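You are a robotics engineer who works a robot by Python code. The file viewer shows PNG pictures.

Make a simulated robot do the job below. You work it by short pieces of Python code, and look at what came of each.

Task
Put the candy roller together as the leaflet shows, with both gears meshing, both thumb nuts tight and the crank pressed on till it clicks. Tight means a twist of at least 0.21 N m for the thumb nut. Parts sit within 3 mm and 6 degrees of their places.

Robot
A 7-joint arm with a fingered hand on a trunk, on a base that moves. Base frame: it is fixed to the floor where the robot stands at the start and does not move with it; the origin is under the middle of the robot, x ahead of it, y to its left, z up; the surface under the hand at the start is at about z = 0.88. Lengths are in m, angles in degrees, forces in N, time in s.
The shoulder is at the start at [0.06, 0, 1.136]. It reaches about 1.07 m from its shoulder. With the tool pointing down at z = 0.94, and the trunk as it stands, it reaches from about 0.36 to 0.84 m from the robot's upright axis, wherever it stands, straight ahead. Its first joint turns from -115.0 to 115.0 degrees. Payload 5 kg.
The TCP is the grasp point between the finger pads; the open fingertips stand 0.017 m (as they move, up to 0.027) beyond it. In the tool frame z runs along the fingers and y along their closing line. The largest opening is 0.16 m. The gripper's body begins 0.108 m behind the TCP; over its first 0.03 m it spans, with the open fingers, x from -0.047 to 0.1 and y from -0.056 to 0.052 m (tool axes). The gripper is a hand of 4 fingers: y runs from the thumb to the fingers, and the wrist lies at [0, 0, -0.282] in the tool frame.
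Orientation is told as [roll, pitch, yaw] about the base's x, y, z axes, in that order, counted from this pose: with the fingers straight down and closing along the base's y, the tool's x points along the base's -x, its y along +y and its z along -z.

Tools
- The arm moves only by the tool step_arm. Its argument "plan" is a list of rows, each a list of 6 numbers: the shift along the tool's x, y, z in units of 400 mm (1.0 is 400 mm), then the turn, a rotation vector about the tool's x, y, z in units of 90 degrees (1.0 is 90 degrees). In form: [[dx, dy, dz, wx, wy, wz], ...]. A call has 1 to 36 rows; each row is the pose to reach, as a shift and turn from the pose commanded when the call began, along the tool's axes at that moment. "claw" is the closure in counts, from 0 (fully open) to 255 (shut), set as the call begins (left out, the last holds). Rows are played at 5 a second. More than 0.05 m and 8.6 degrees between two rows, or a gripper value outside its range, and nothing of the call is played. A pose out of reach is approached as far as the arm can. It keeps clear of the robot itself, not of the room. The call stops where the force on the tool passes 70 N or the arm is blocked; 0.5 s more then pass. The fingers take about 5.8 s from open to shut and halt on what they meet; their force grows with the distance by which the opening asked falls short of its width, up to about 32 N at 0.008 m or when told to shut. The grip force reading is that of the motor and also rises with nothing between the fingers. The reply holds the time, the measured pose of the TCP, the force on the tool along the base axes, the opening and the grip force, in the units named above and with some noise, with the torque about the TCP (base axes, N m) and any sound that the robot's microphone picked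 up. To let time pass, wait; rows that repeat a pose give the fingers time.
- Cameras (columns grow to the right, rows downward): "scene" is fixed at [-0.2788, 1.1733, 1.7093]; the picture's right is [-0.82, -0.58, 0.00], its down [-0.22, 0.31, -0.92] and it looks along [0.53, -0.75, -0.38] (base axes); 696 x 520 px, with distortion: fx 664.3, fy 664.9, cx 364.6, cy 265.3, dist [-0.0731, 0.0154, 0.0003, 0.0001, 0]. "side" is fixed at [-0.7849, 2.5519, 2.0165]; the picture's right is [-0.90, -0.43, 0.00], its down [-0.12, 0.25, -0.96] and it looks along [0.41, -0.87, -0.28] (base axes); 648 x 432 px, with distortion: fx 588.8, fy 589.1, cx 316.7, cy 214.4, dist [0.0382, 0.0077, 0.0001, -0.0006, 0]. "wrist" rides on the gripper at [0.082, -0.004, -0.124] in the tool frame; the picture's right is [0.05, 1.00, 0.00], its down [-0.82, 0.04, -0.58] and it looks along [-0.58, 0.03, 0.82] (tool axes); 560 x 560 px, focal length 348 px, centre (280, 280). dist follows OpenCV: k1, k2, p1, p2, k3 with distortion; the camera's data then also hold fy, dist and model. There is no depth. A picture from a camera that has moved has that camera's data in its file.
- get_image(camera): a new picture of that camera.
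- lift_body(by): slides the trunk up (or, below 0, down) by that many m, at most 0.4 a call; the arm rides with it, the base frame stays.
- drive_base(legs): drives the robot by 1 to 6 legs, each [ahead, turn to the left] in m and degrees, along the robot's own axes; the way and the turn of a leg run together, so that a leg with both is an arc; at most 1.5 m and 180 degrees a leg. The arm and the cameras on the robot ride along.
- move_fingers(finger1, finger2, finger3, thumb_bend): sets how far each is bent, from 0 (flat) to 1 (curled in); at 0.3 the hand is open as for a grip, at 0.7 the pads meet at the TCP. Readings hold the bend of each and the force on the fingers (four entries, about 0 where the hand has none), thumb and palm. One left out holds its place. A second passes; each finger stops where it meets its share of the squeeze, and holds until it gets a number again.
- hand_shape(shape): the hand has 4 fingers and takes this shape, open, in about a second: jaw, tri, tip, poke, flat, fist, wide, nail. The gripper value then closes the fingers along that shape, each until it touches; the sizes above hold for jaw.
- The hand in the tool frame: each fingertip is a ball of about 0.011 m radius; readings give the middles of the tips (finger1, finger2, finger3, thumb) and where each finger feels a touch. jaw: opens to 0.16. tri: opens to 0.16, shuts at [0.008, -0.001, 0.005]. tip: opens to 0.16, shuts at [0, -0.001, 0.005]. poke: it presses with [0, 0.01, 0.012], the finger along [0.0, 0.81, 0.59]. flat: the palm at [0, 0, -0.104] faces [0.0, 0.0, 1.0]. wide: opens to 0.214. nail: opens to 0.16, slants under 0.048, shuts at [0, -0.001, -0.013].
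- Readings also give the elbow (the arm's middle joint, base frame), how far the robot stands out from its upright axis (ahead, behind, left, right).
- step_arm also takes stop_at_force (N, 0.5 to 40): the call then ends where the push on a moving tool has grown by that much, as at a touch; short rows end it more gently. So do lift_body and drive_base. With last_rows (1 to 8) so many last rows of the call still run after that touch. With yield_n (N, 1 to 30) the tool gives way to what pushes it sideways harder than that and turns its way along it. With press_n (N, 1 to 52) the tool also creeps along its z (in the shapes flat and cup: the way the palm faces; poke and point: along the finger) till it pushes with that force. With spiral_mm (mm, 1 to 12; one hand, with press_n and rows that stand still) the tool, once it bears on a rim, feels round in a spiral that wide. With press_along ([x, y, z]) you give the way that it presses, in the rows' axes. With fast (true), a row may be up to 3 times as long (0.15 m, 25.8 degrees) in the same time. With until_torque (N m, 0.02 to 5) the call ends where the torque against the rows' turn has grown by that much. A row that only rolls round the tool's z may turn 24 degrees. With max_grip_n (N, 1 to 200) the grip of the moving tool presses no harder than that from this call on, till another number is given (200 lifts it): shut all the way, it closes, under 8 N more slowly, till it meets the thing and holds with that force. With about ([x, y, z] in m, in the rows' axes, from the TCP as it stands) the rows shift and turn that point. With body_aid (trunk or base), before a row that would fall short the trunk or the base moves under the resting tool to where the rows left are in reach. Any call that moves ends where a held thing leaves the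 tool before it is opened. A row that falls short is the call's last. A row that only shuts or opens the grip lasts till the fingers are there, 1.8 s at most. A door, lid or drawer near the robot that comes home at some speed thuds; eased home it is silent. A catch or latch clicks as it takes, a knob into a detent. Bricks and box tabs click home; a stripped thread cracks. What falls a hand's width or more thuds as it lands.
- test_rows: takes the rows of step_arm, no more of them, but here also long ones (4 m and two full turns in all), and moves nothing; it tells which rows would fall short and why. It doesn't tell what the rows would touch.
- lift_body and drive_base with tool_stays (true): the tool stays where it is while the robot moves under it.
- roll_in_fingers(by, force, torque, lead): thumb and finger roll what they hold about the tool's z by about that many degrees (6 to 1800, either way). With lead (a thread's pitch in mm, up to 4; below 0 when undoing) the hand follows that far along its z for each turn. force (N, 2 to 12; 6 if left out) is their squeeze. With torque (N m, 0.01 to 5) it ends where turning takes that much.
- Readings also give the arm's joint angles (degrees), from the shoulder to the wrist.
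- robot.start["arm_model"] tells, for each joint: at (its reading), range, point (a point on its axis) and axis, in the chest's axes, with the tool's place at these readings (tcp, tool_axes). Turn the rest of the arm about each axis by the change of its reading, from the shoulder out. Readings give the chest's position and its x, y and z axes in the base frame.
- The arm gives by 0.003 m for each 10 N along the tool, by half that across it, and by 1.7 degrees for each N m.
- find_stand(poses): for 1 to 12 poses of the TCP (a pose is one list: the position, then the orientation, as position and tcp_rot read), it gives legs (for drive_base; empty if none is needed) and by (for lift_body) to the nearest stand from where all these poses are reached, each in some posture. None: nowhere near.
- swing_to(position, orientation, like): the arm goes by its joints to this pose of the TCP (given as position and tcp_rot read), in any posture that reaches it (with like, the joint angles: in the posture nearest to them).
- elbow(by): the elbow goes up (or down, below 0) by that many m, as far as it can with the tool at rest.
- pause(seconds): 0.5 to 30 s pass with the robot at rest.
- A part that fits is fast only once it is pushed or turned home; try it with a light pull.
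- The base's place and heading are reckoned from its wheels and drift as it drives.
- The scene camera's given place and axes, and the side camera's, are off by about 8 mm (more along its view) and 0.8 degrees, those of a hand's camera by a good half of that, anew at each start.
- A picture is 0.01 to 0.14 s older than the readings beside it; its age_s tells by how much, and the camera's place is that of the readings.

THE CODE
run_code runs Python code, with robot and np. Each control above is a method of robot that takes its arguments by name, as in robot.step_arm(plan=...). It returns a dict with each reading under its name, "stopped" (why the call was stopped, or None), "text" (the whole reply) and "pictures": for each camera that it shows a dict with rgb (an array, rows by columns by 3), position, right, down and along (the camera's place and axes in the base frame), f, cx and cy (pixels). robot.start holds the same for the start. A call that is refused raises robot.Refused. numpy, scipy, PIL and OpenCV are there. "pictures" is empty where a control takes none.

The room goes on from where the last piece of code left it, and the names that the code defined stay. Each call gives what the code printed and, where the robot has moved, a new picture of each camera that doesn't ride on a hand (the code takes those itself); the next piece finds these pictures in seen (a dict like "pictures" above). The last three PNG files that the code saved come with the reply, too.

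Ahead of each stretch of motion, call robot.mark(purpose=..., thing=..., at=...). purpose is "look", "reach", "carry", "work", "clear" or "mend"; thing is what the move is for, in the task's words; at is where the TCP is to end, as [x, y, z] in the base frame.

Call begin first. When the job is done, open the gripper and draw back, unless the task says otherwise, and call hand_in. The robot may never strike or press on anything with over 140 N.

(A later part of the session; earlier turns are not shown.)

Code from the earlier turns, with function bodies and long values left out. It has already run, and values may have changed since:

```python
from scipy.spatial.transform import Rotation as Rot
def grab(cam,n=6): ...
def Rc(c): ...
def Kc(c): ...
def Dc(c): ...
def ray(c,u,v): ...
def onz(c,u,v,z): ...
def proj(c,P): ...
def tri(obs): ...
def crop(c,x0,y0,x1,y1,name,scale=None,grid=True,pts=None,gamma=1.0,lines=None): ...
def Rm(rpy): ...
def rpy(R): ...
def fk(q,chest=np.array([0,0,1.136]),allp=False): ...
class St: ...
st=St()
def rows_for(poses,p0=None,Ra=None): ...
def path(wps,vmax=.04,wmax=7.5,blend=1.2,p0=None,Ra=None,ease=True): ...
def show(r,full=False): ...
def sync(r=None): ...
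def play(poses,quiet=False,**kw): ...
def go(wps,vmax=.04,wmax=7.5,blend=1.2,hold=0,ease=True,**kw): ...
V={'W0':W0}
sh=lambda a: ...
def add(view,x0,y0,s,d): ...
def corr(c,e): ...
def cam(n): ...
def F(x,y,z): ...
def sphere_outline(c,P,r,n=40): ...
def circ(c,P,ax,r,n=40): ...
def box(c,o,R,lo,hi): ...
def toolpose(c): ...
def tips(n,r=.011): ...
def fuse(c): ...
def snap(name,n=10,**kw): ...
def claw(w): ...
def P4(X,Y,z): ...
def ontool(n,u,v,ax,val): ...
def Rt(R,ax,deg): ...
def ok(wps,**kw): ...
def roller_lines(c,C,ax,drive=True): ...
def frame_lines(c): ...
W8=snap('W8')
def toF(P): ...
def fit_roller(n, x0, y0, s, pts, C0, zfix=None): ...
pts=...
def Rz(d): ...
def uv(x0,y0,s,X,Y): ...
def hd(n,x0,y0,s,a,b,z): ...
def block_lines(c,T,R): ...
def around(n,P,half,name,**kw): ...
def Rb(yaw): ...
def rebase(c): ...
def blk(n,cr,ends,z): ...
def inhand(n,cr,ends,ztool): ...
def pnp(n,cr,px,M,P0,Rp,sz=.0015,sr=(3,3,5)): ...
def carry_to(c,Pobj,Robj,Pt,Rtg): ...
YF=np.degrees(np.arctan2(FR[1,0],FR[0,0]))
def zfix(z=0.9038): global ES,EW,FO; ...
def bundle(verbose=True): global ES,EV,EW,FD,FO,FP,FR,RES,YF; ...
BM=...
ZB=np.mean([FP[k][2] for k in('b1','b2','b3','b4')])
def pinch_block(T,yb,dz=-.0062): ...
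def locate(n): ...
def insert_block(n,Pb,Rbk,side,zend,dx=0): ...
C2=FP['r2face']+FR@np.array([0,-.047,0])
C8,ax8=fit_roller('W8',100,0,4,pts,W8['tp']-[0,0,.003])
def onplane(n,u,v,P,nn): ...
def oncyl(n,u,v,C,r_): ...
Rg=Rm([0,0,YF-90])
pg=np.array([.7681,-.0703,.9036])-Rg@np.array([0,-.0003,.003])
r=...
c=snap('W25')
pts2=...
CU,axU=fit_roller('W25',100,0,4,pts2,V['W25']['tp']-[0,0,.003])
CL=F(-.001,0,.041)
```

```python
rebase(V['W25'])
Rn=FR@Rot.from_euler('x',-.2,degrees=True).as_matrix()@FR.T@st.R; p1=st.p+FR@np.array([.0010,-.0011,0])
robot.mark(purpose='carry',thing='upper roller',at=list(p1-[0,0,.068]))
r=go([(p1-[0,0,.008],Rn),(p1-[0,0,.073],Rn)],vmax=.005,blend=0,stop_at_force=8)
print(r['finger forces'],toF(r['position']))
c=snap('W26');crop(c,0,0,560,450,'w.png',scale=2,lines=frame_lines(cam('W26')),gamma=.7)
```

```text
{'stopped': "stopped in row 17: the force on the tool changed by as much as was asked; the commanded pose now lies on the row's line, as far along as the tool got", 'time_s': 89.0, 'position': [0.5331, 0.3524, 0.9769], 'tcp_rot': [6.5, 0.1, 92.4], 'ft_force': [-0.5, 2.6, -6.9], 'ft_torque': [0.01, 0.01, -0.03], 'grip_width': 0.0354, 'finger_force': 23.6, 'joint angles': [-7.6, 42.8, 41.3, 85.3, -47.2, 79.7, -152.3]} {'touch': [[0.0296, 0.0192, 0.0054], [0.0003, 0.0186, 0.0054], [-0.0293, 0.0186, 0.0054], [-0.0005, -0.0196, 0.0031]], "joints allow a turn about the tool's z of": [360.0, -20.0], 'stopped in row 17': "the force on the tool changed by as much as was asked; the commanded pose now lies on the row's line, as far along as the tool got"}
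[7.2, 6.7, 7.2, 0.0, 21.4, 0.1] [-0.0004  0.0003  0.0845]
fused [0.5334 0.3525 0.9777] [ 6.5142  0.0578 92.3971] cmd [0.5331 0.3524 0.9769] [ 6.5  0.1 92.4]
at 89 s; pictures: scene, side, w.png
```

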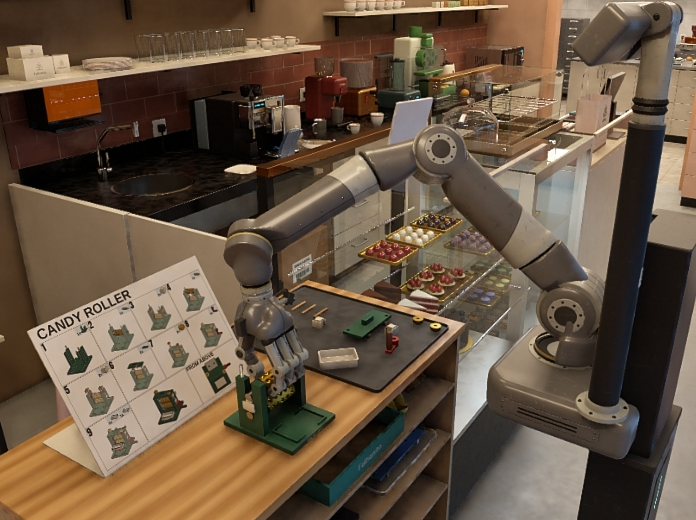

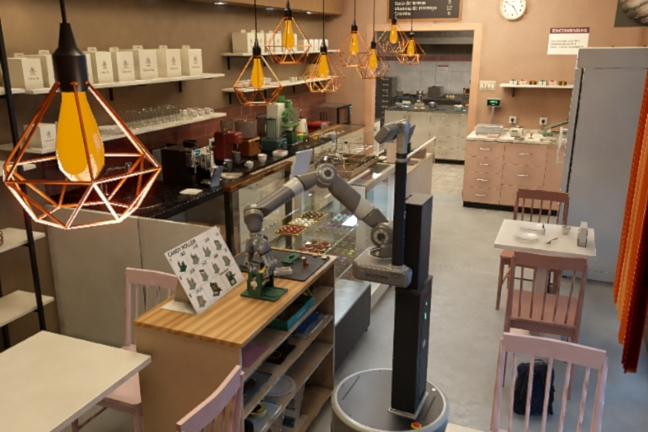

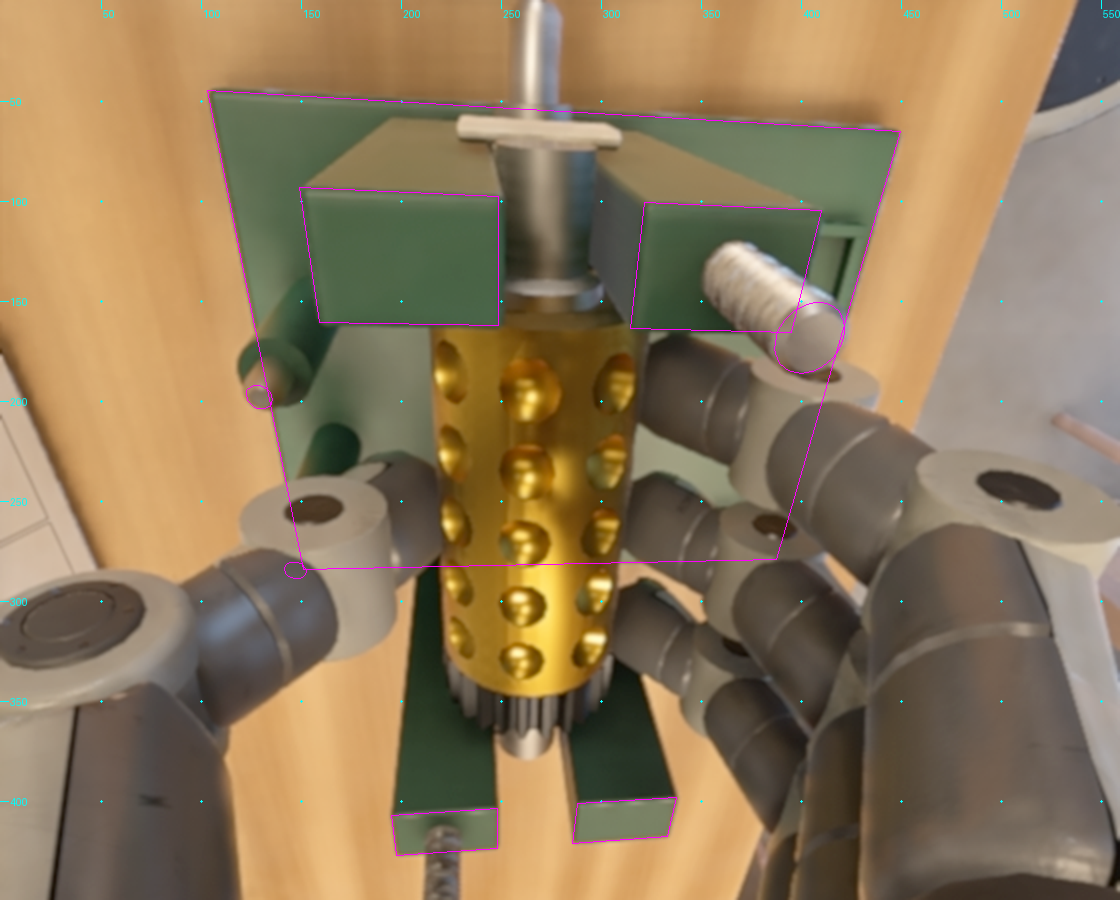

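```python
robot.mark(purpose='clear',thing='upper roller',at=list(F(0,0,.19)))
rebase(V['W26'])
r=play([(st.p-[0,0,.0008],st.R)]*3,claw=claw(.049)); print(r['finger forces'])
r=go([(F(0,0,.15),Rt(st.R,'x',3)),(F(-.005,-.02,.195),Rm([0,0,YF+90]))],vmax=.03)
st.r=robot.hand_shape(shape='tip')
c=snap('W27',6);cr=around('W27',F(0,0,.08),150,'b.png',lines=roller_lines(cam('W27'),F(0,0,.0812),FR[:,1],False),gamma=.6)
rebase(c)
TB=-2.;T=FP['b2'].copy();T[2]=ZB
robot.mark(purpose='reach',thing='bearing block',at=list(T))
wp=[((.53,.2,1.08),Rb(91)),((.532,-.07,1.01),Rb(88.3)),(T+[0,0,.04],Rb(88.3))]
if ok(wp):
    r=go(wp,vmax=.024,blend=3,claw=claw(.028))
    c=snap('W28');cr=around('W28',T,75,'a.png',lines=block_lines(cam('W28'),T,Rz(88.3)),gamma=.8)
```

```text
{'stopped': None, 'time_s': 91.0, 'position': [0.5347, 0.3513, 0.9778], 'tcp_rot': [6.5, 0.1, 92.4], 'ft_force': [-0.1, 0.2, 0.3], 'ft_torque': [0.03, 0.03, 0.01], 'grip_width': 0.0488, 'finger_force': 0.2, 'joint angles': [-7.7, 42.9, 41.2, 85.4, -47.3, 79.6, -152.2]} {'mean force': [-0.26, -0.12, 0.08], "joints allow a turn about the tool's z of": [360.0, -20.0]}
[0.0, 0.1, 0.1, 0.0, 0.0, 0.1]
{'stopped': None, 'time_s': 92.7, 'position': [0.5302, 0.3316, 1.0875], 'tcp_rot': [0.0, 0.2, 92.7], 'ft_force': [0.2, 0.5, -0.3], 'ft_torque': [0.0, 0.03, 0.03], 'grip_width': 0.0489, 'finger_force': 0.0, 'joint angles': [-4.2, 30.2, 43.7, 87.2, -46.1, 84.8, -156.3]} {"joints allow a turn about the tool's z of": [350.0, -20.0]}
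fused [0.5305 0.3317 1.0882] [ 0.117   0.2037 92.7753] cmd [0.5294 0.3319 1.0874] [ 0.      0.     92.4784]
b.png crop 115 51 4
every row is in reach
{'stopped': None, 'time_s': 98.4, 'position': [0.5306, -0.0896, 0.9468], 'tcp_rot': [1.6, 0.1, 88.2], 'ft_force': [-0.4, 0.3, 0.6], 'ft_torque': [0.0, -0.03, 0.0], 'grip_width': 0.0286, 'finger_force': 0.0, 'joint angles': [62.3, 42.3, 66.7, 113.3, -65.2, 69.3, -170.2]} {"joints allow a turn about the tool's z of": [360.0, 0.0]}
fused [ 0.5308 -0.0887  0.9471] [ 1.7033  0.0178 88.141 ] cmd [ 0.5319 -0.0888  0.9475] [ 2.   0.  88.3]
a.png crop 189 148 8
at 98 s; pictures: scene, side, b.png, w.png, a.png
```

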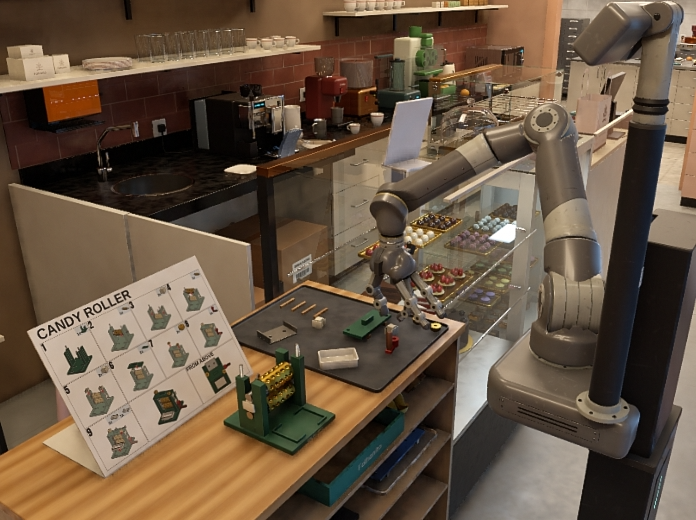

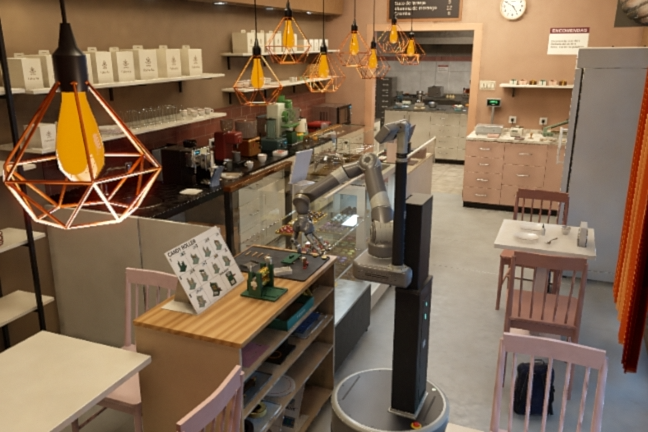

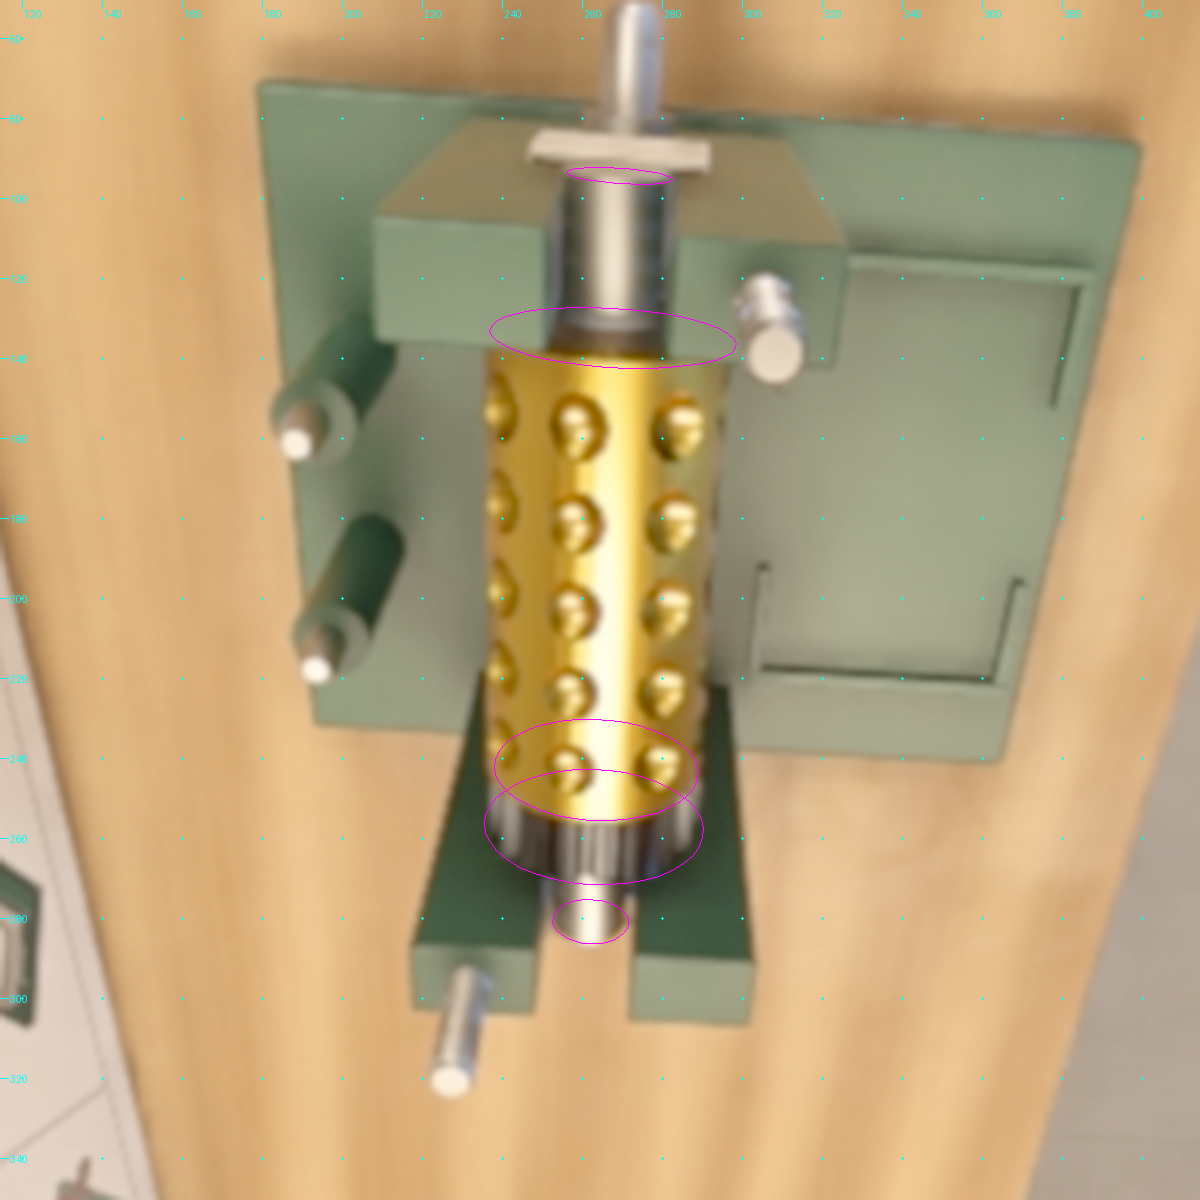

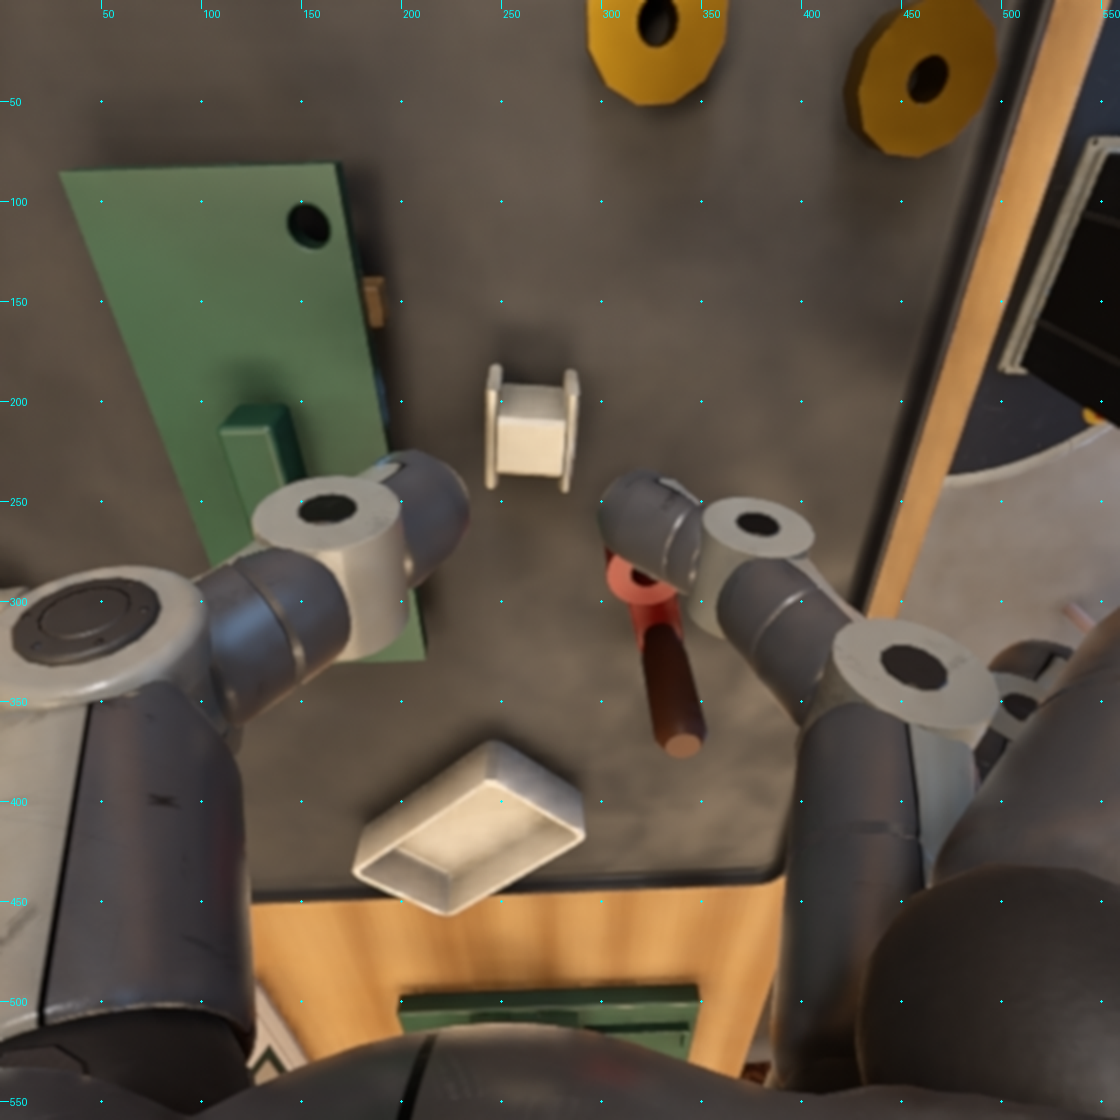

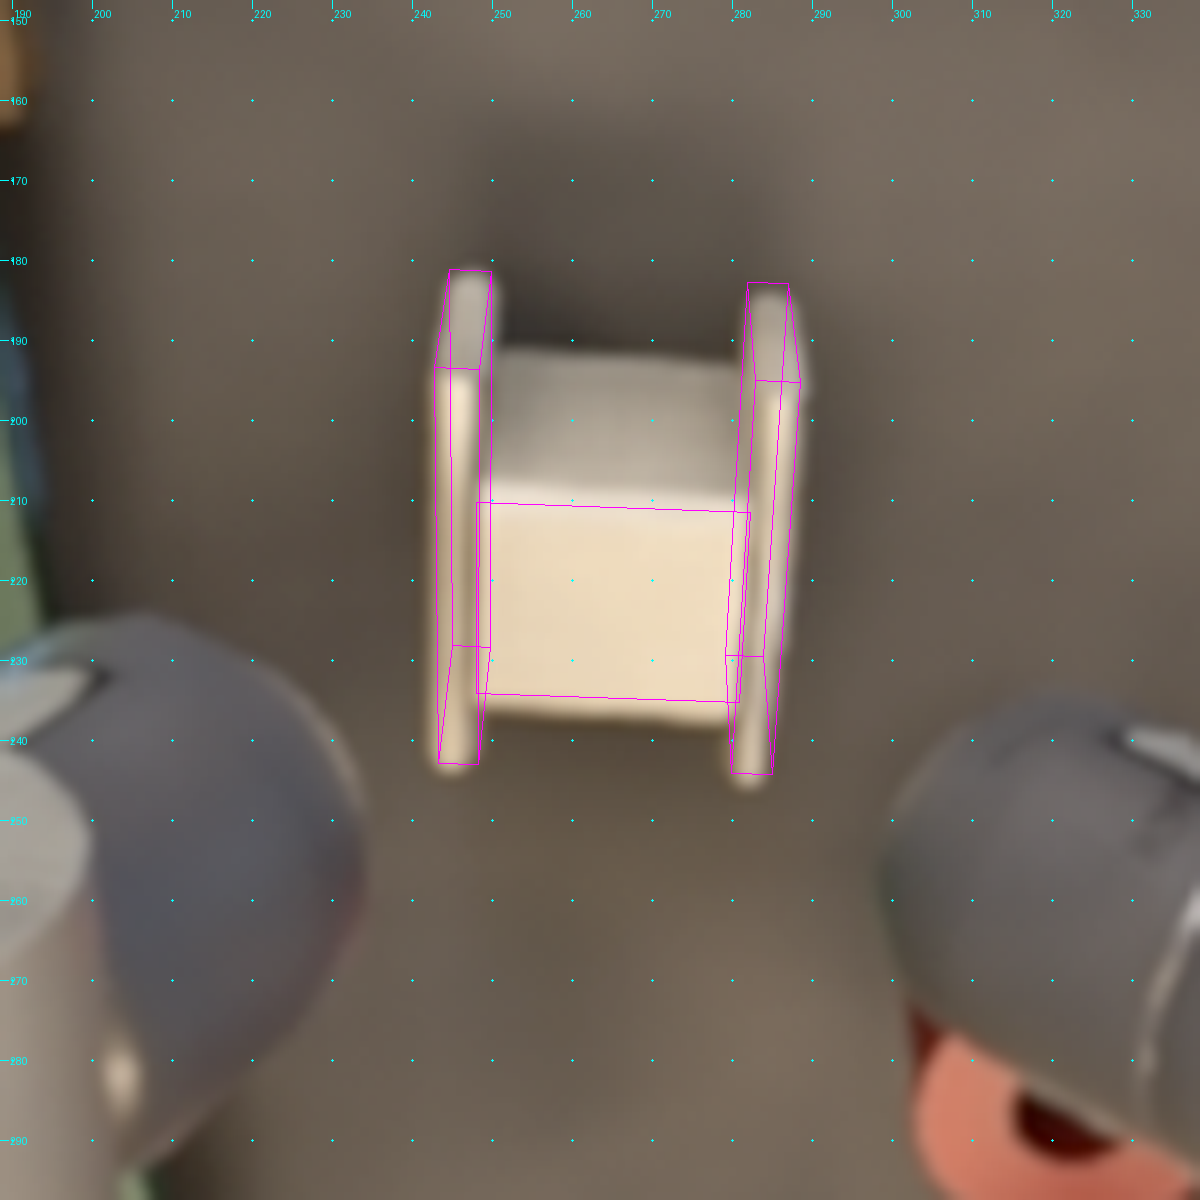

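```python
Pb,Rbk=pnp('W28',cr,[(472,267),(458,372),(451,775),(770,287),(782,392),(748,791)],BM,T,Rz(88.3),sz=.0003,sr=(.3,.3,5))
yb=Rot.from_matrix(Rbk).as_euler('xyz',degrees=True)[2];print(Pb,yb)
rebase(V['W28'])
def pinch_block(T,yb,dz=-.0057):
    Rg=Rb(yb);pg=T+[0,0,dz]-Rg@np.array([0,-.0007,.0045])
    robot.mark(purpose='reach',thing='bearing block',at=list(pg))
    wp=[(pg+[0,0,.02],Rg),(pg,Rg)]
    if not ok(wp): return False
    r=go(wp,vmax=.011);print(r['finger forces'])
    if max(r['finger forces'])>2 or abs(r['ft_force'][2])>2.5: print('TOUCH'); return False
    r=play([(st.p,st.R)],claw=255,max_grip_n=10);print(r['finger forces'],r['fingertips'])
    return .018<r['grip_width']<.025 and r['finger_force']>7
if pinch_block(Pb,yb):
    zg=st.p[2]
    robot.mark(purpose='carry',thing='bearing block',at=list(F(0,.06,.125)))
    wp=[(st.p+[0,0,.08],st.R),((.53,.1,1.08),Rb(50)),(F(0,.055,.2),Rb(YF)),(F(0,.0605,.15),Rb(YF))]
    r=go(wp,vmax=.04,blend=1.6,hold=1);print(r['finger forces'],r['fingertips'])
c=snap('W29');cr=around('W29',c['tp']-[0,0,.015],100,'a.png',lines=frame_lines(cam('W29')),gamma=.7)
```

```text
pnp rms 0.18 d [ 0.1  0.4 -0. ] rot [-0.  -0.  -1.1] frame [-0.0205 -0.4401  0.0151] tool [-0.0004 -0.0024  0.0395]
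[ 0.5321 -0.0884  0.9075] 87.16189524147734
every row is in reach
{'stopped': None, 'time_s': 99.9, 'position': [0.5304, -0.0887, 0.9066], 'tcp_rot': [1.7, 0.0, 87.1], 'ft_force': [-2.0, -0.1, 1.1], 'ft_torque': [0.0, -0.03, -0.01], 'grip_width': 0.028, 'finger_force': 0.1, 'joint angles': [59.5, 45.4, 62.5, 114.2, -67.9, 65.0, -165.2]} {'touch': [None, None, None, [-0.0011, -0.0403, 0.0044]], "joints allow a turn about the tool's z of": [360.0, -10.0]}
[0.1, 0.0, 0.0, 0.0, 2.0, 0.0]
{'stopped': None, 'time_s': 101.2, 'position': [0.533, -0.0897, 0.9058], 'tcp_rot': [1.7, 0.0, 87.1], 'ft_force': [0.1, -0.5, -0.7], 'ft_torque': [0.01, -0.02, -0.03], 'grip_width': 0.0216, 'finger_force': 9.8, 'joint angles': [59.4, 45.4, 62.4, 114.1, -67.9, 65.0, -165.3]} {'mean force': [-0.25, 0.04, 0.34], 'touch': [None, [0.0001, 0.0111, 0.0052], None, [0.0001, -0.0127, 0.0032]], "joints allow a turn about the tool's z of": [360.0, -10.0]}
[0.0, 8.2, 0.0, 0.0, 8.1, 0.0] [[0.0298, 0.1108, -0.0034], [-0.0001, 0.0202, 0.0064], [-0.0295, 0.1098, -0.0026], [0.0001, -0.0223, 0.0037]]
{'stopped': None, 'time_s': 105.4, 'position': [0.5302, 0.4116, 1.0429], 'tcp_rot': [2.0, 0.1, 2.8], 'ft_force': [-0.3, -0.4, -0.3], 'ft_torque': [-0.01, -0.01, -0.03], 'grip_width': 0.0216, 'finger_force': 9.9, 'joint angles': [-7.9, 43.0, 52.4, 80.6, -57.8, 84.7, -54.9]} {'touch': [None, [-0.0002, 0.0109, 0.0056], None, [0.0001, -0.0121, 0.0034]], "joints allow a turn about the tool's z of": [250.0, -120.0]}
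[0.0, 8.4, 0.1, 0.1, 8.2, 0.0] [[0.0293, 0.0947, 0.0052], [-0.0001, 0.0202, 0.0064], [-0.0305, 0.099, 0.003], [0.0001, -0.0223, 0.0037]]
fused [0.5311 0.4125 1.0427] [2.0554 0.0755 2.7668] cmd [0.5309 0.4126 1.0424] [2.     0.     2.4784]
a.png crop 166 147 6
at 105 s; pictures: scene, side, w.png, a.png
```

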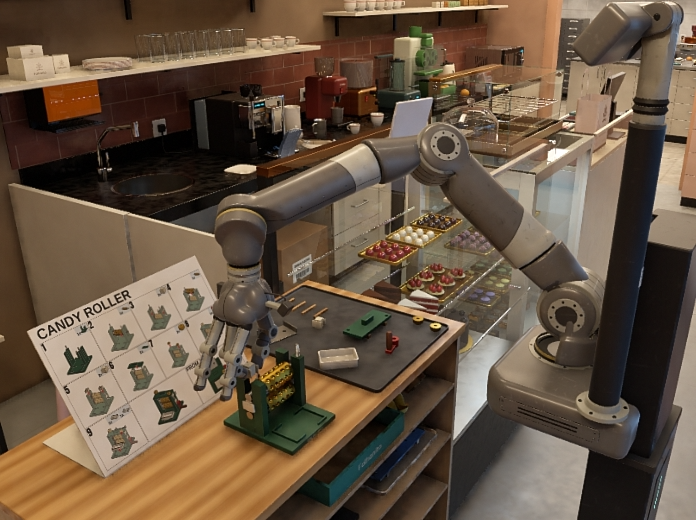

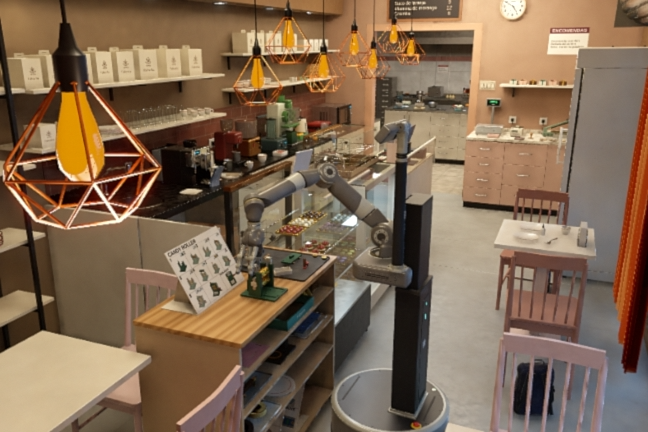

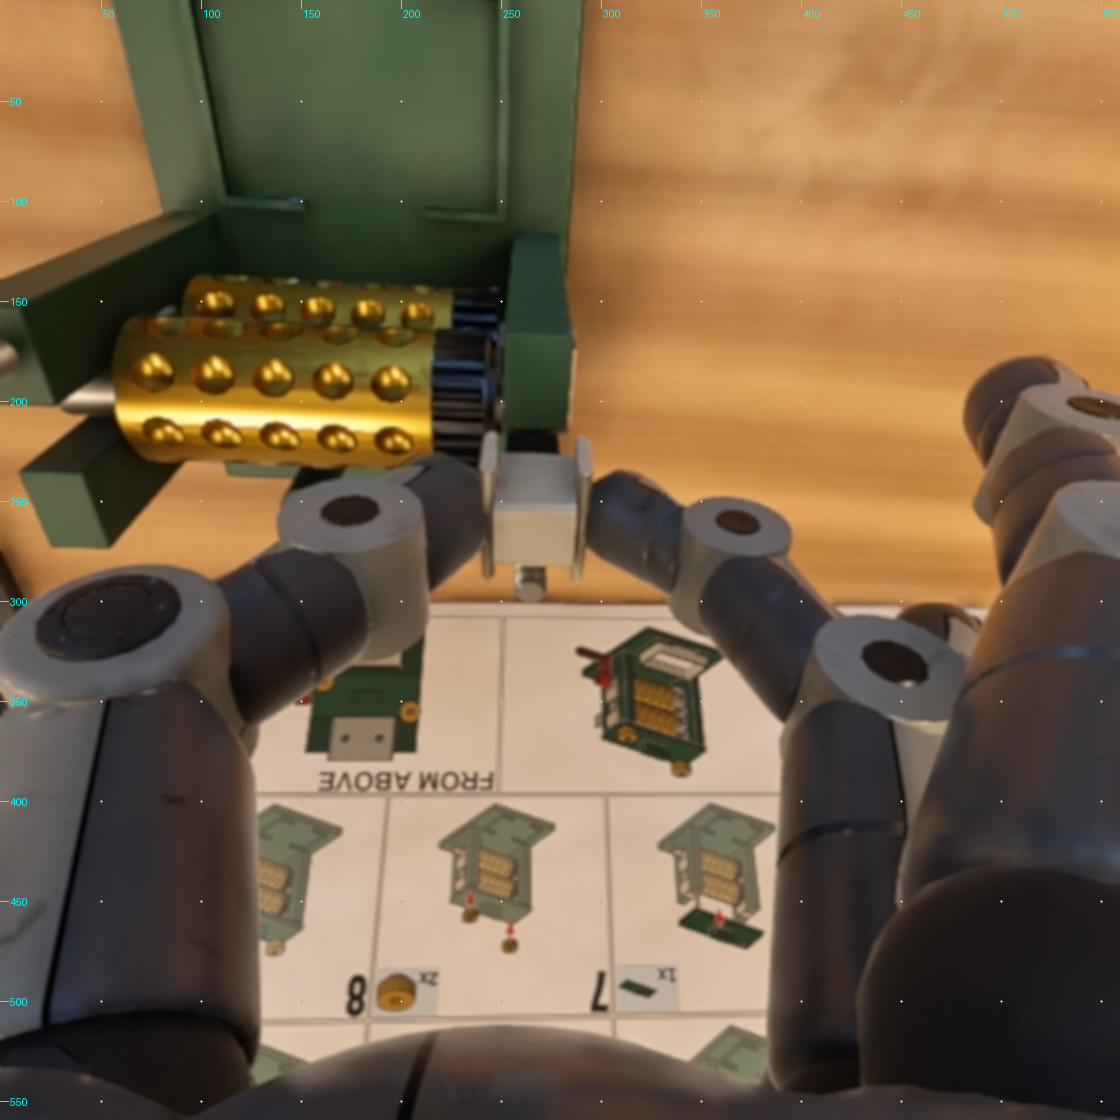

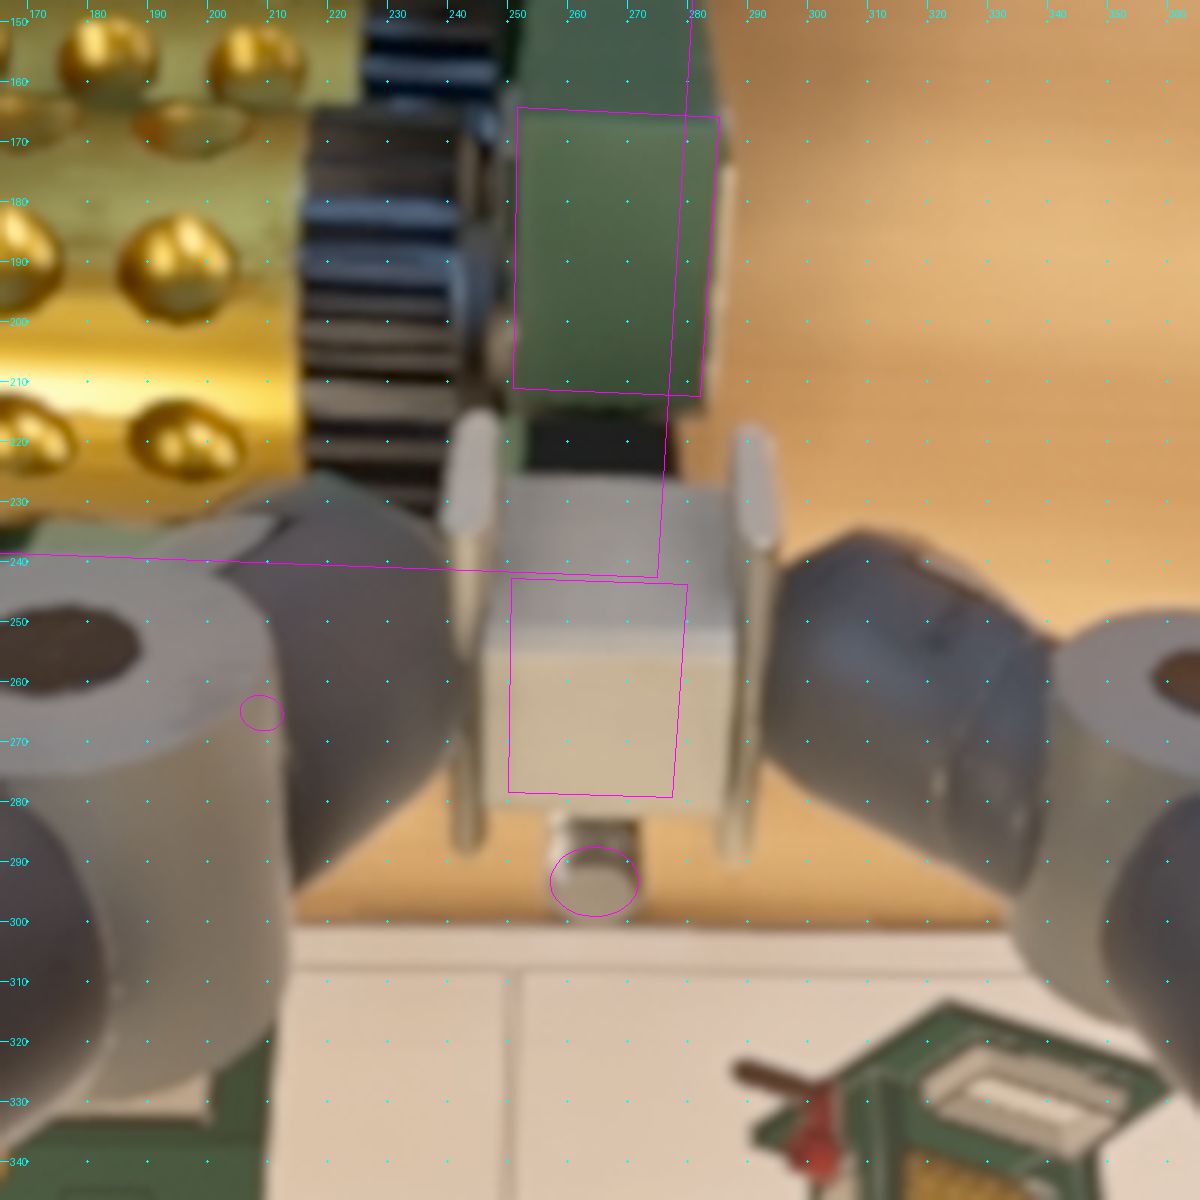

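```python
add('W29',166,147,6,{'-b,c,h':(517,115),'-b,d,h':(724,124),'-a,d,h':(703,414),'-a,c,h':(515,407),'sx,sy,sh':(597,895)})
add('W29',0,0,2,{'a,-d,h':(20,470),'a,-c,h':(83,472),'b,-d,h':(52,546),'b,-c,h':(110,547),'-b,d,0':(558,234)})
locate('W29')
Pb,Rbk=pnp('W29',cr,[(480,408),(463,532),(467,857),(752,421),(765,548),(735,866)],BM,V['W29']['tp']+[0,0,.0013],FR,sz=.0003)
r=insert_block('W29',Pb,Rbk,1,.126,dx=.0003)
c=snap('W30',6)
```

```text
locate [-0.  -0.8 -0.2  0.2 -0.2 -2.5] rms 0.59 tcp in frame [-0.0006  0.0603  0.15  ]
pnp rms 0.45 d [ 1.4  0.1 -0.3] rot [0.6 2.3 0.3] frame [0.0008 0.0603 0.1509] tool [-0.0014  0.     -0.001 ]
[-0.001   0.0601  0.145 ] [ 1.3261 -2.1897  2.5853]
{'stopped': None, 'time_s': 107.0, 'position': [0.5301, 0.4105, 1.017], 'tcp_rot': [1.4, -2.4, 2.3], 'ft_force': [0.1, -1.5, 0.8], 'ft_torque': [0.02, 0.0, 0.02], 'grip_width': 0.0217, 'finger_force': 10.2, 'joint angles': [-8.4, 43.0, 51.3, 84.3, -58.8, 79.2, -49.7]} {'touch': [None, [-0.0008, 0.0111, 0.0048], None, [-0.0005, -0.0119, 0.0034]], "joints allow a turn about the tool's z of": [240.0, -120.0]}
[-0.0009  0.0585  0.1246] [0.0, 8.6, 0.0, 0.0, 8.7, 0.0]
fused [0.5308 0.4121 1.0175] [ 1.4329 -2.4264  2.2674] cmd [0.5299 0.4121 1.0174] [ 1.3261 -2.1897  2.5853]
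at 107 s; pictures: scene, side, w.png
```

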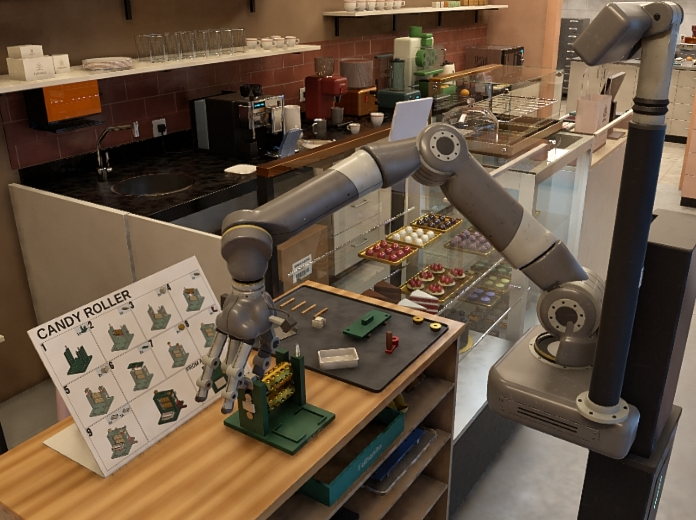

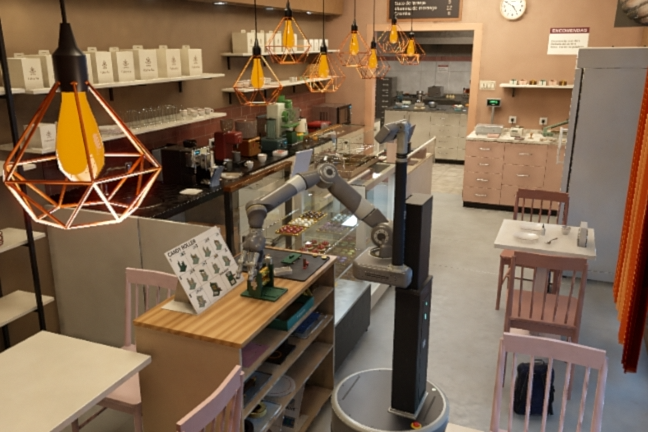

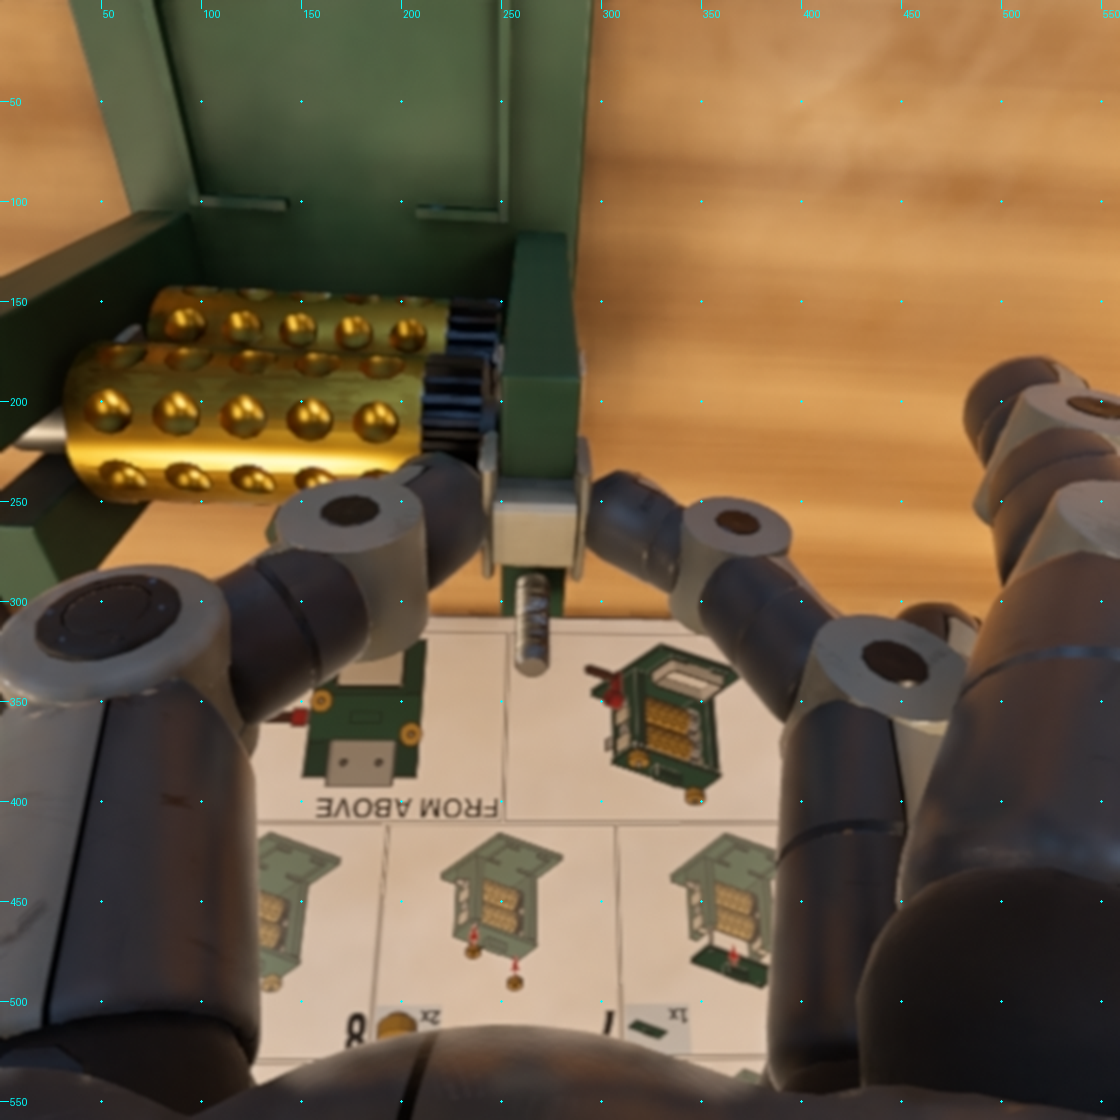

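```python
robot.mark(purpose='clear',thing='bearing block',at=list(F(0,.059,.19)))
r=play([(st.p,st.R)]*3,claw=claw(.031))
T=FP['b4'].copy();T[2]=ZB;TB=-4.
robot.mark(purpose='reach',thing='bearing block',at=list(T))
wp=[(st.p+[0,0,.075],st.R),((.60,.2,1.09),Rb(-80)),((.70,0.0,1.02),Rb(-165)),(T+[0,0,.04],Rb(-169.8))]
if ok(wp):
    r=go(wp,blend=1.2)
    c=snap('W31');cr=around('W31',T,75,'a.png',lines=block_lines(cam('W31'),T,Rz(-169.8)),gamma=.8)
def scene(name='b.png',lines=None,box_=(215,330,345,460),**kw):
    s=corr(grab('scene',3),ES);crop(s,*box_,name,gamma=.7,lines=lines(s) if lines else None,**kw);return s
s=scene(lines=lambda s:block_lines(s,F(0,.0601,.114),FR))
```

```text
{'stopped': None, 'time_s': 108.7, 'position': [0.5301, 0.4105, 1.0173], 'tcp_rot': [1.4, -2.4, 2.3], 'ft_force': [-0.7, 0.4, 0.1], 'ft_torque': [-0.02, 0.0, 0.0], 'grip_width': 0.031, 'finger_force': 0.1, 'joint angles': [-8.4, 42.9, 51.3, 84.4, -58.8, 79.2, -49.7]} {'mean force': [-0.12, 0.07, -0.06], "joints allow a turn about the tool's z of": [240.0, -120.0]}
every row is in reach
{'stopped': None, 'time_s': 114.8, 'position': [0.7086, -0.0151, 0.946], 'tcp_rot': [3.8, 0.2, -170.0], 'ft_force': [0.0, 0.4, 0.4], 'ft_torque': [0.01, 0.04, 0.02], 'grip_width': 0.0311, 'finger_force': 0.1, 'joint angles': [10.4, 43.0, 16.6, 79.8, -36.7, 69.3, 71.9]} {"joints allow a turn about the tool's z of": [200.0, -250.0]}
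fused [ 0.7079 -0.0147  0.9474] [   3.8582    0.1652 -169.948 ] cmd [ 0.7083 -0.0129  0.9475] [   4.     0.  -169.8]
a.png crop 185 146 8
at 115 s; pictures: scene, side, w.png, a.png, b.png
```

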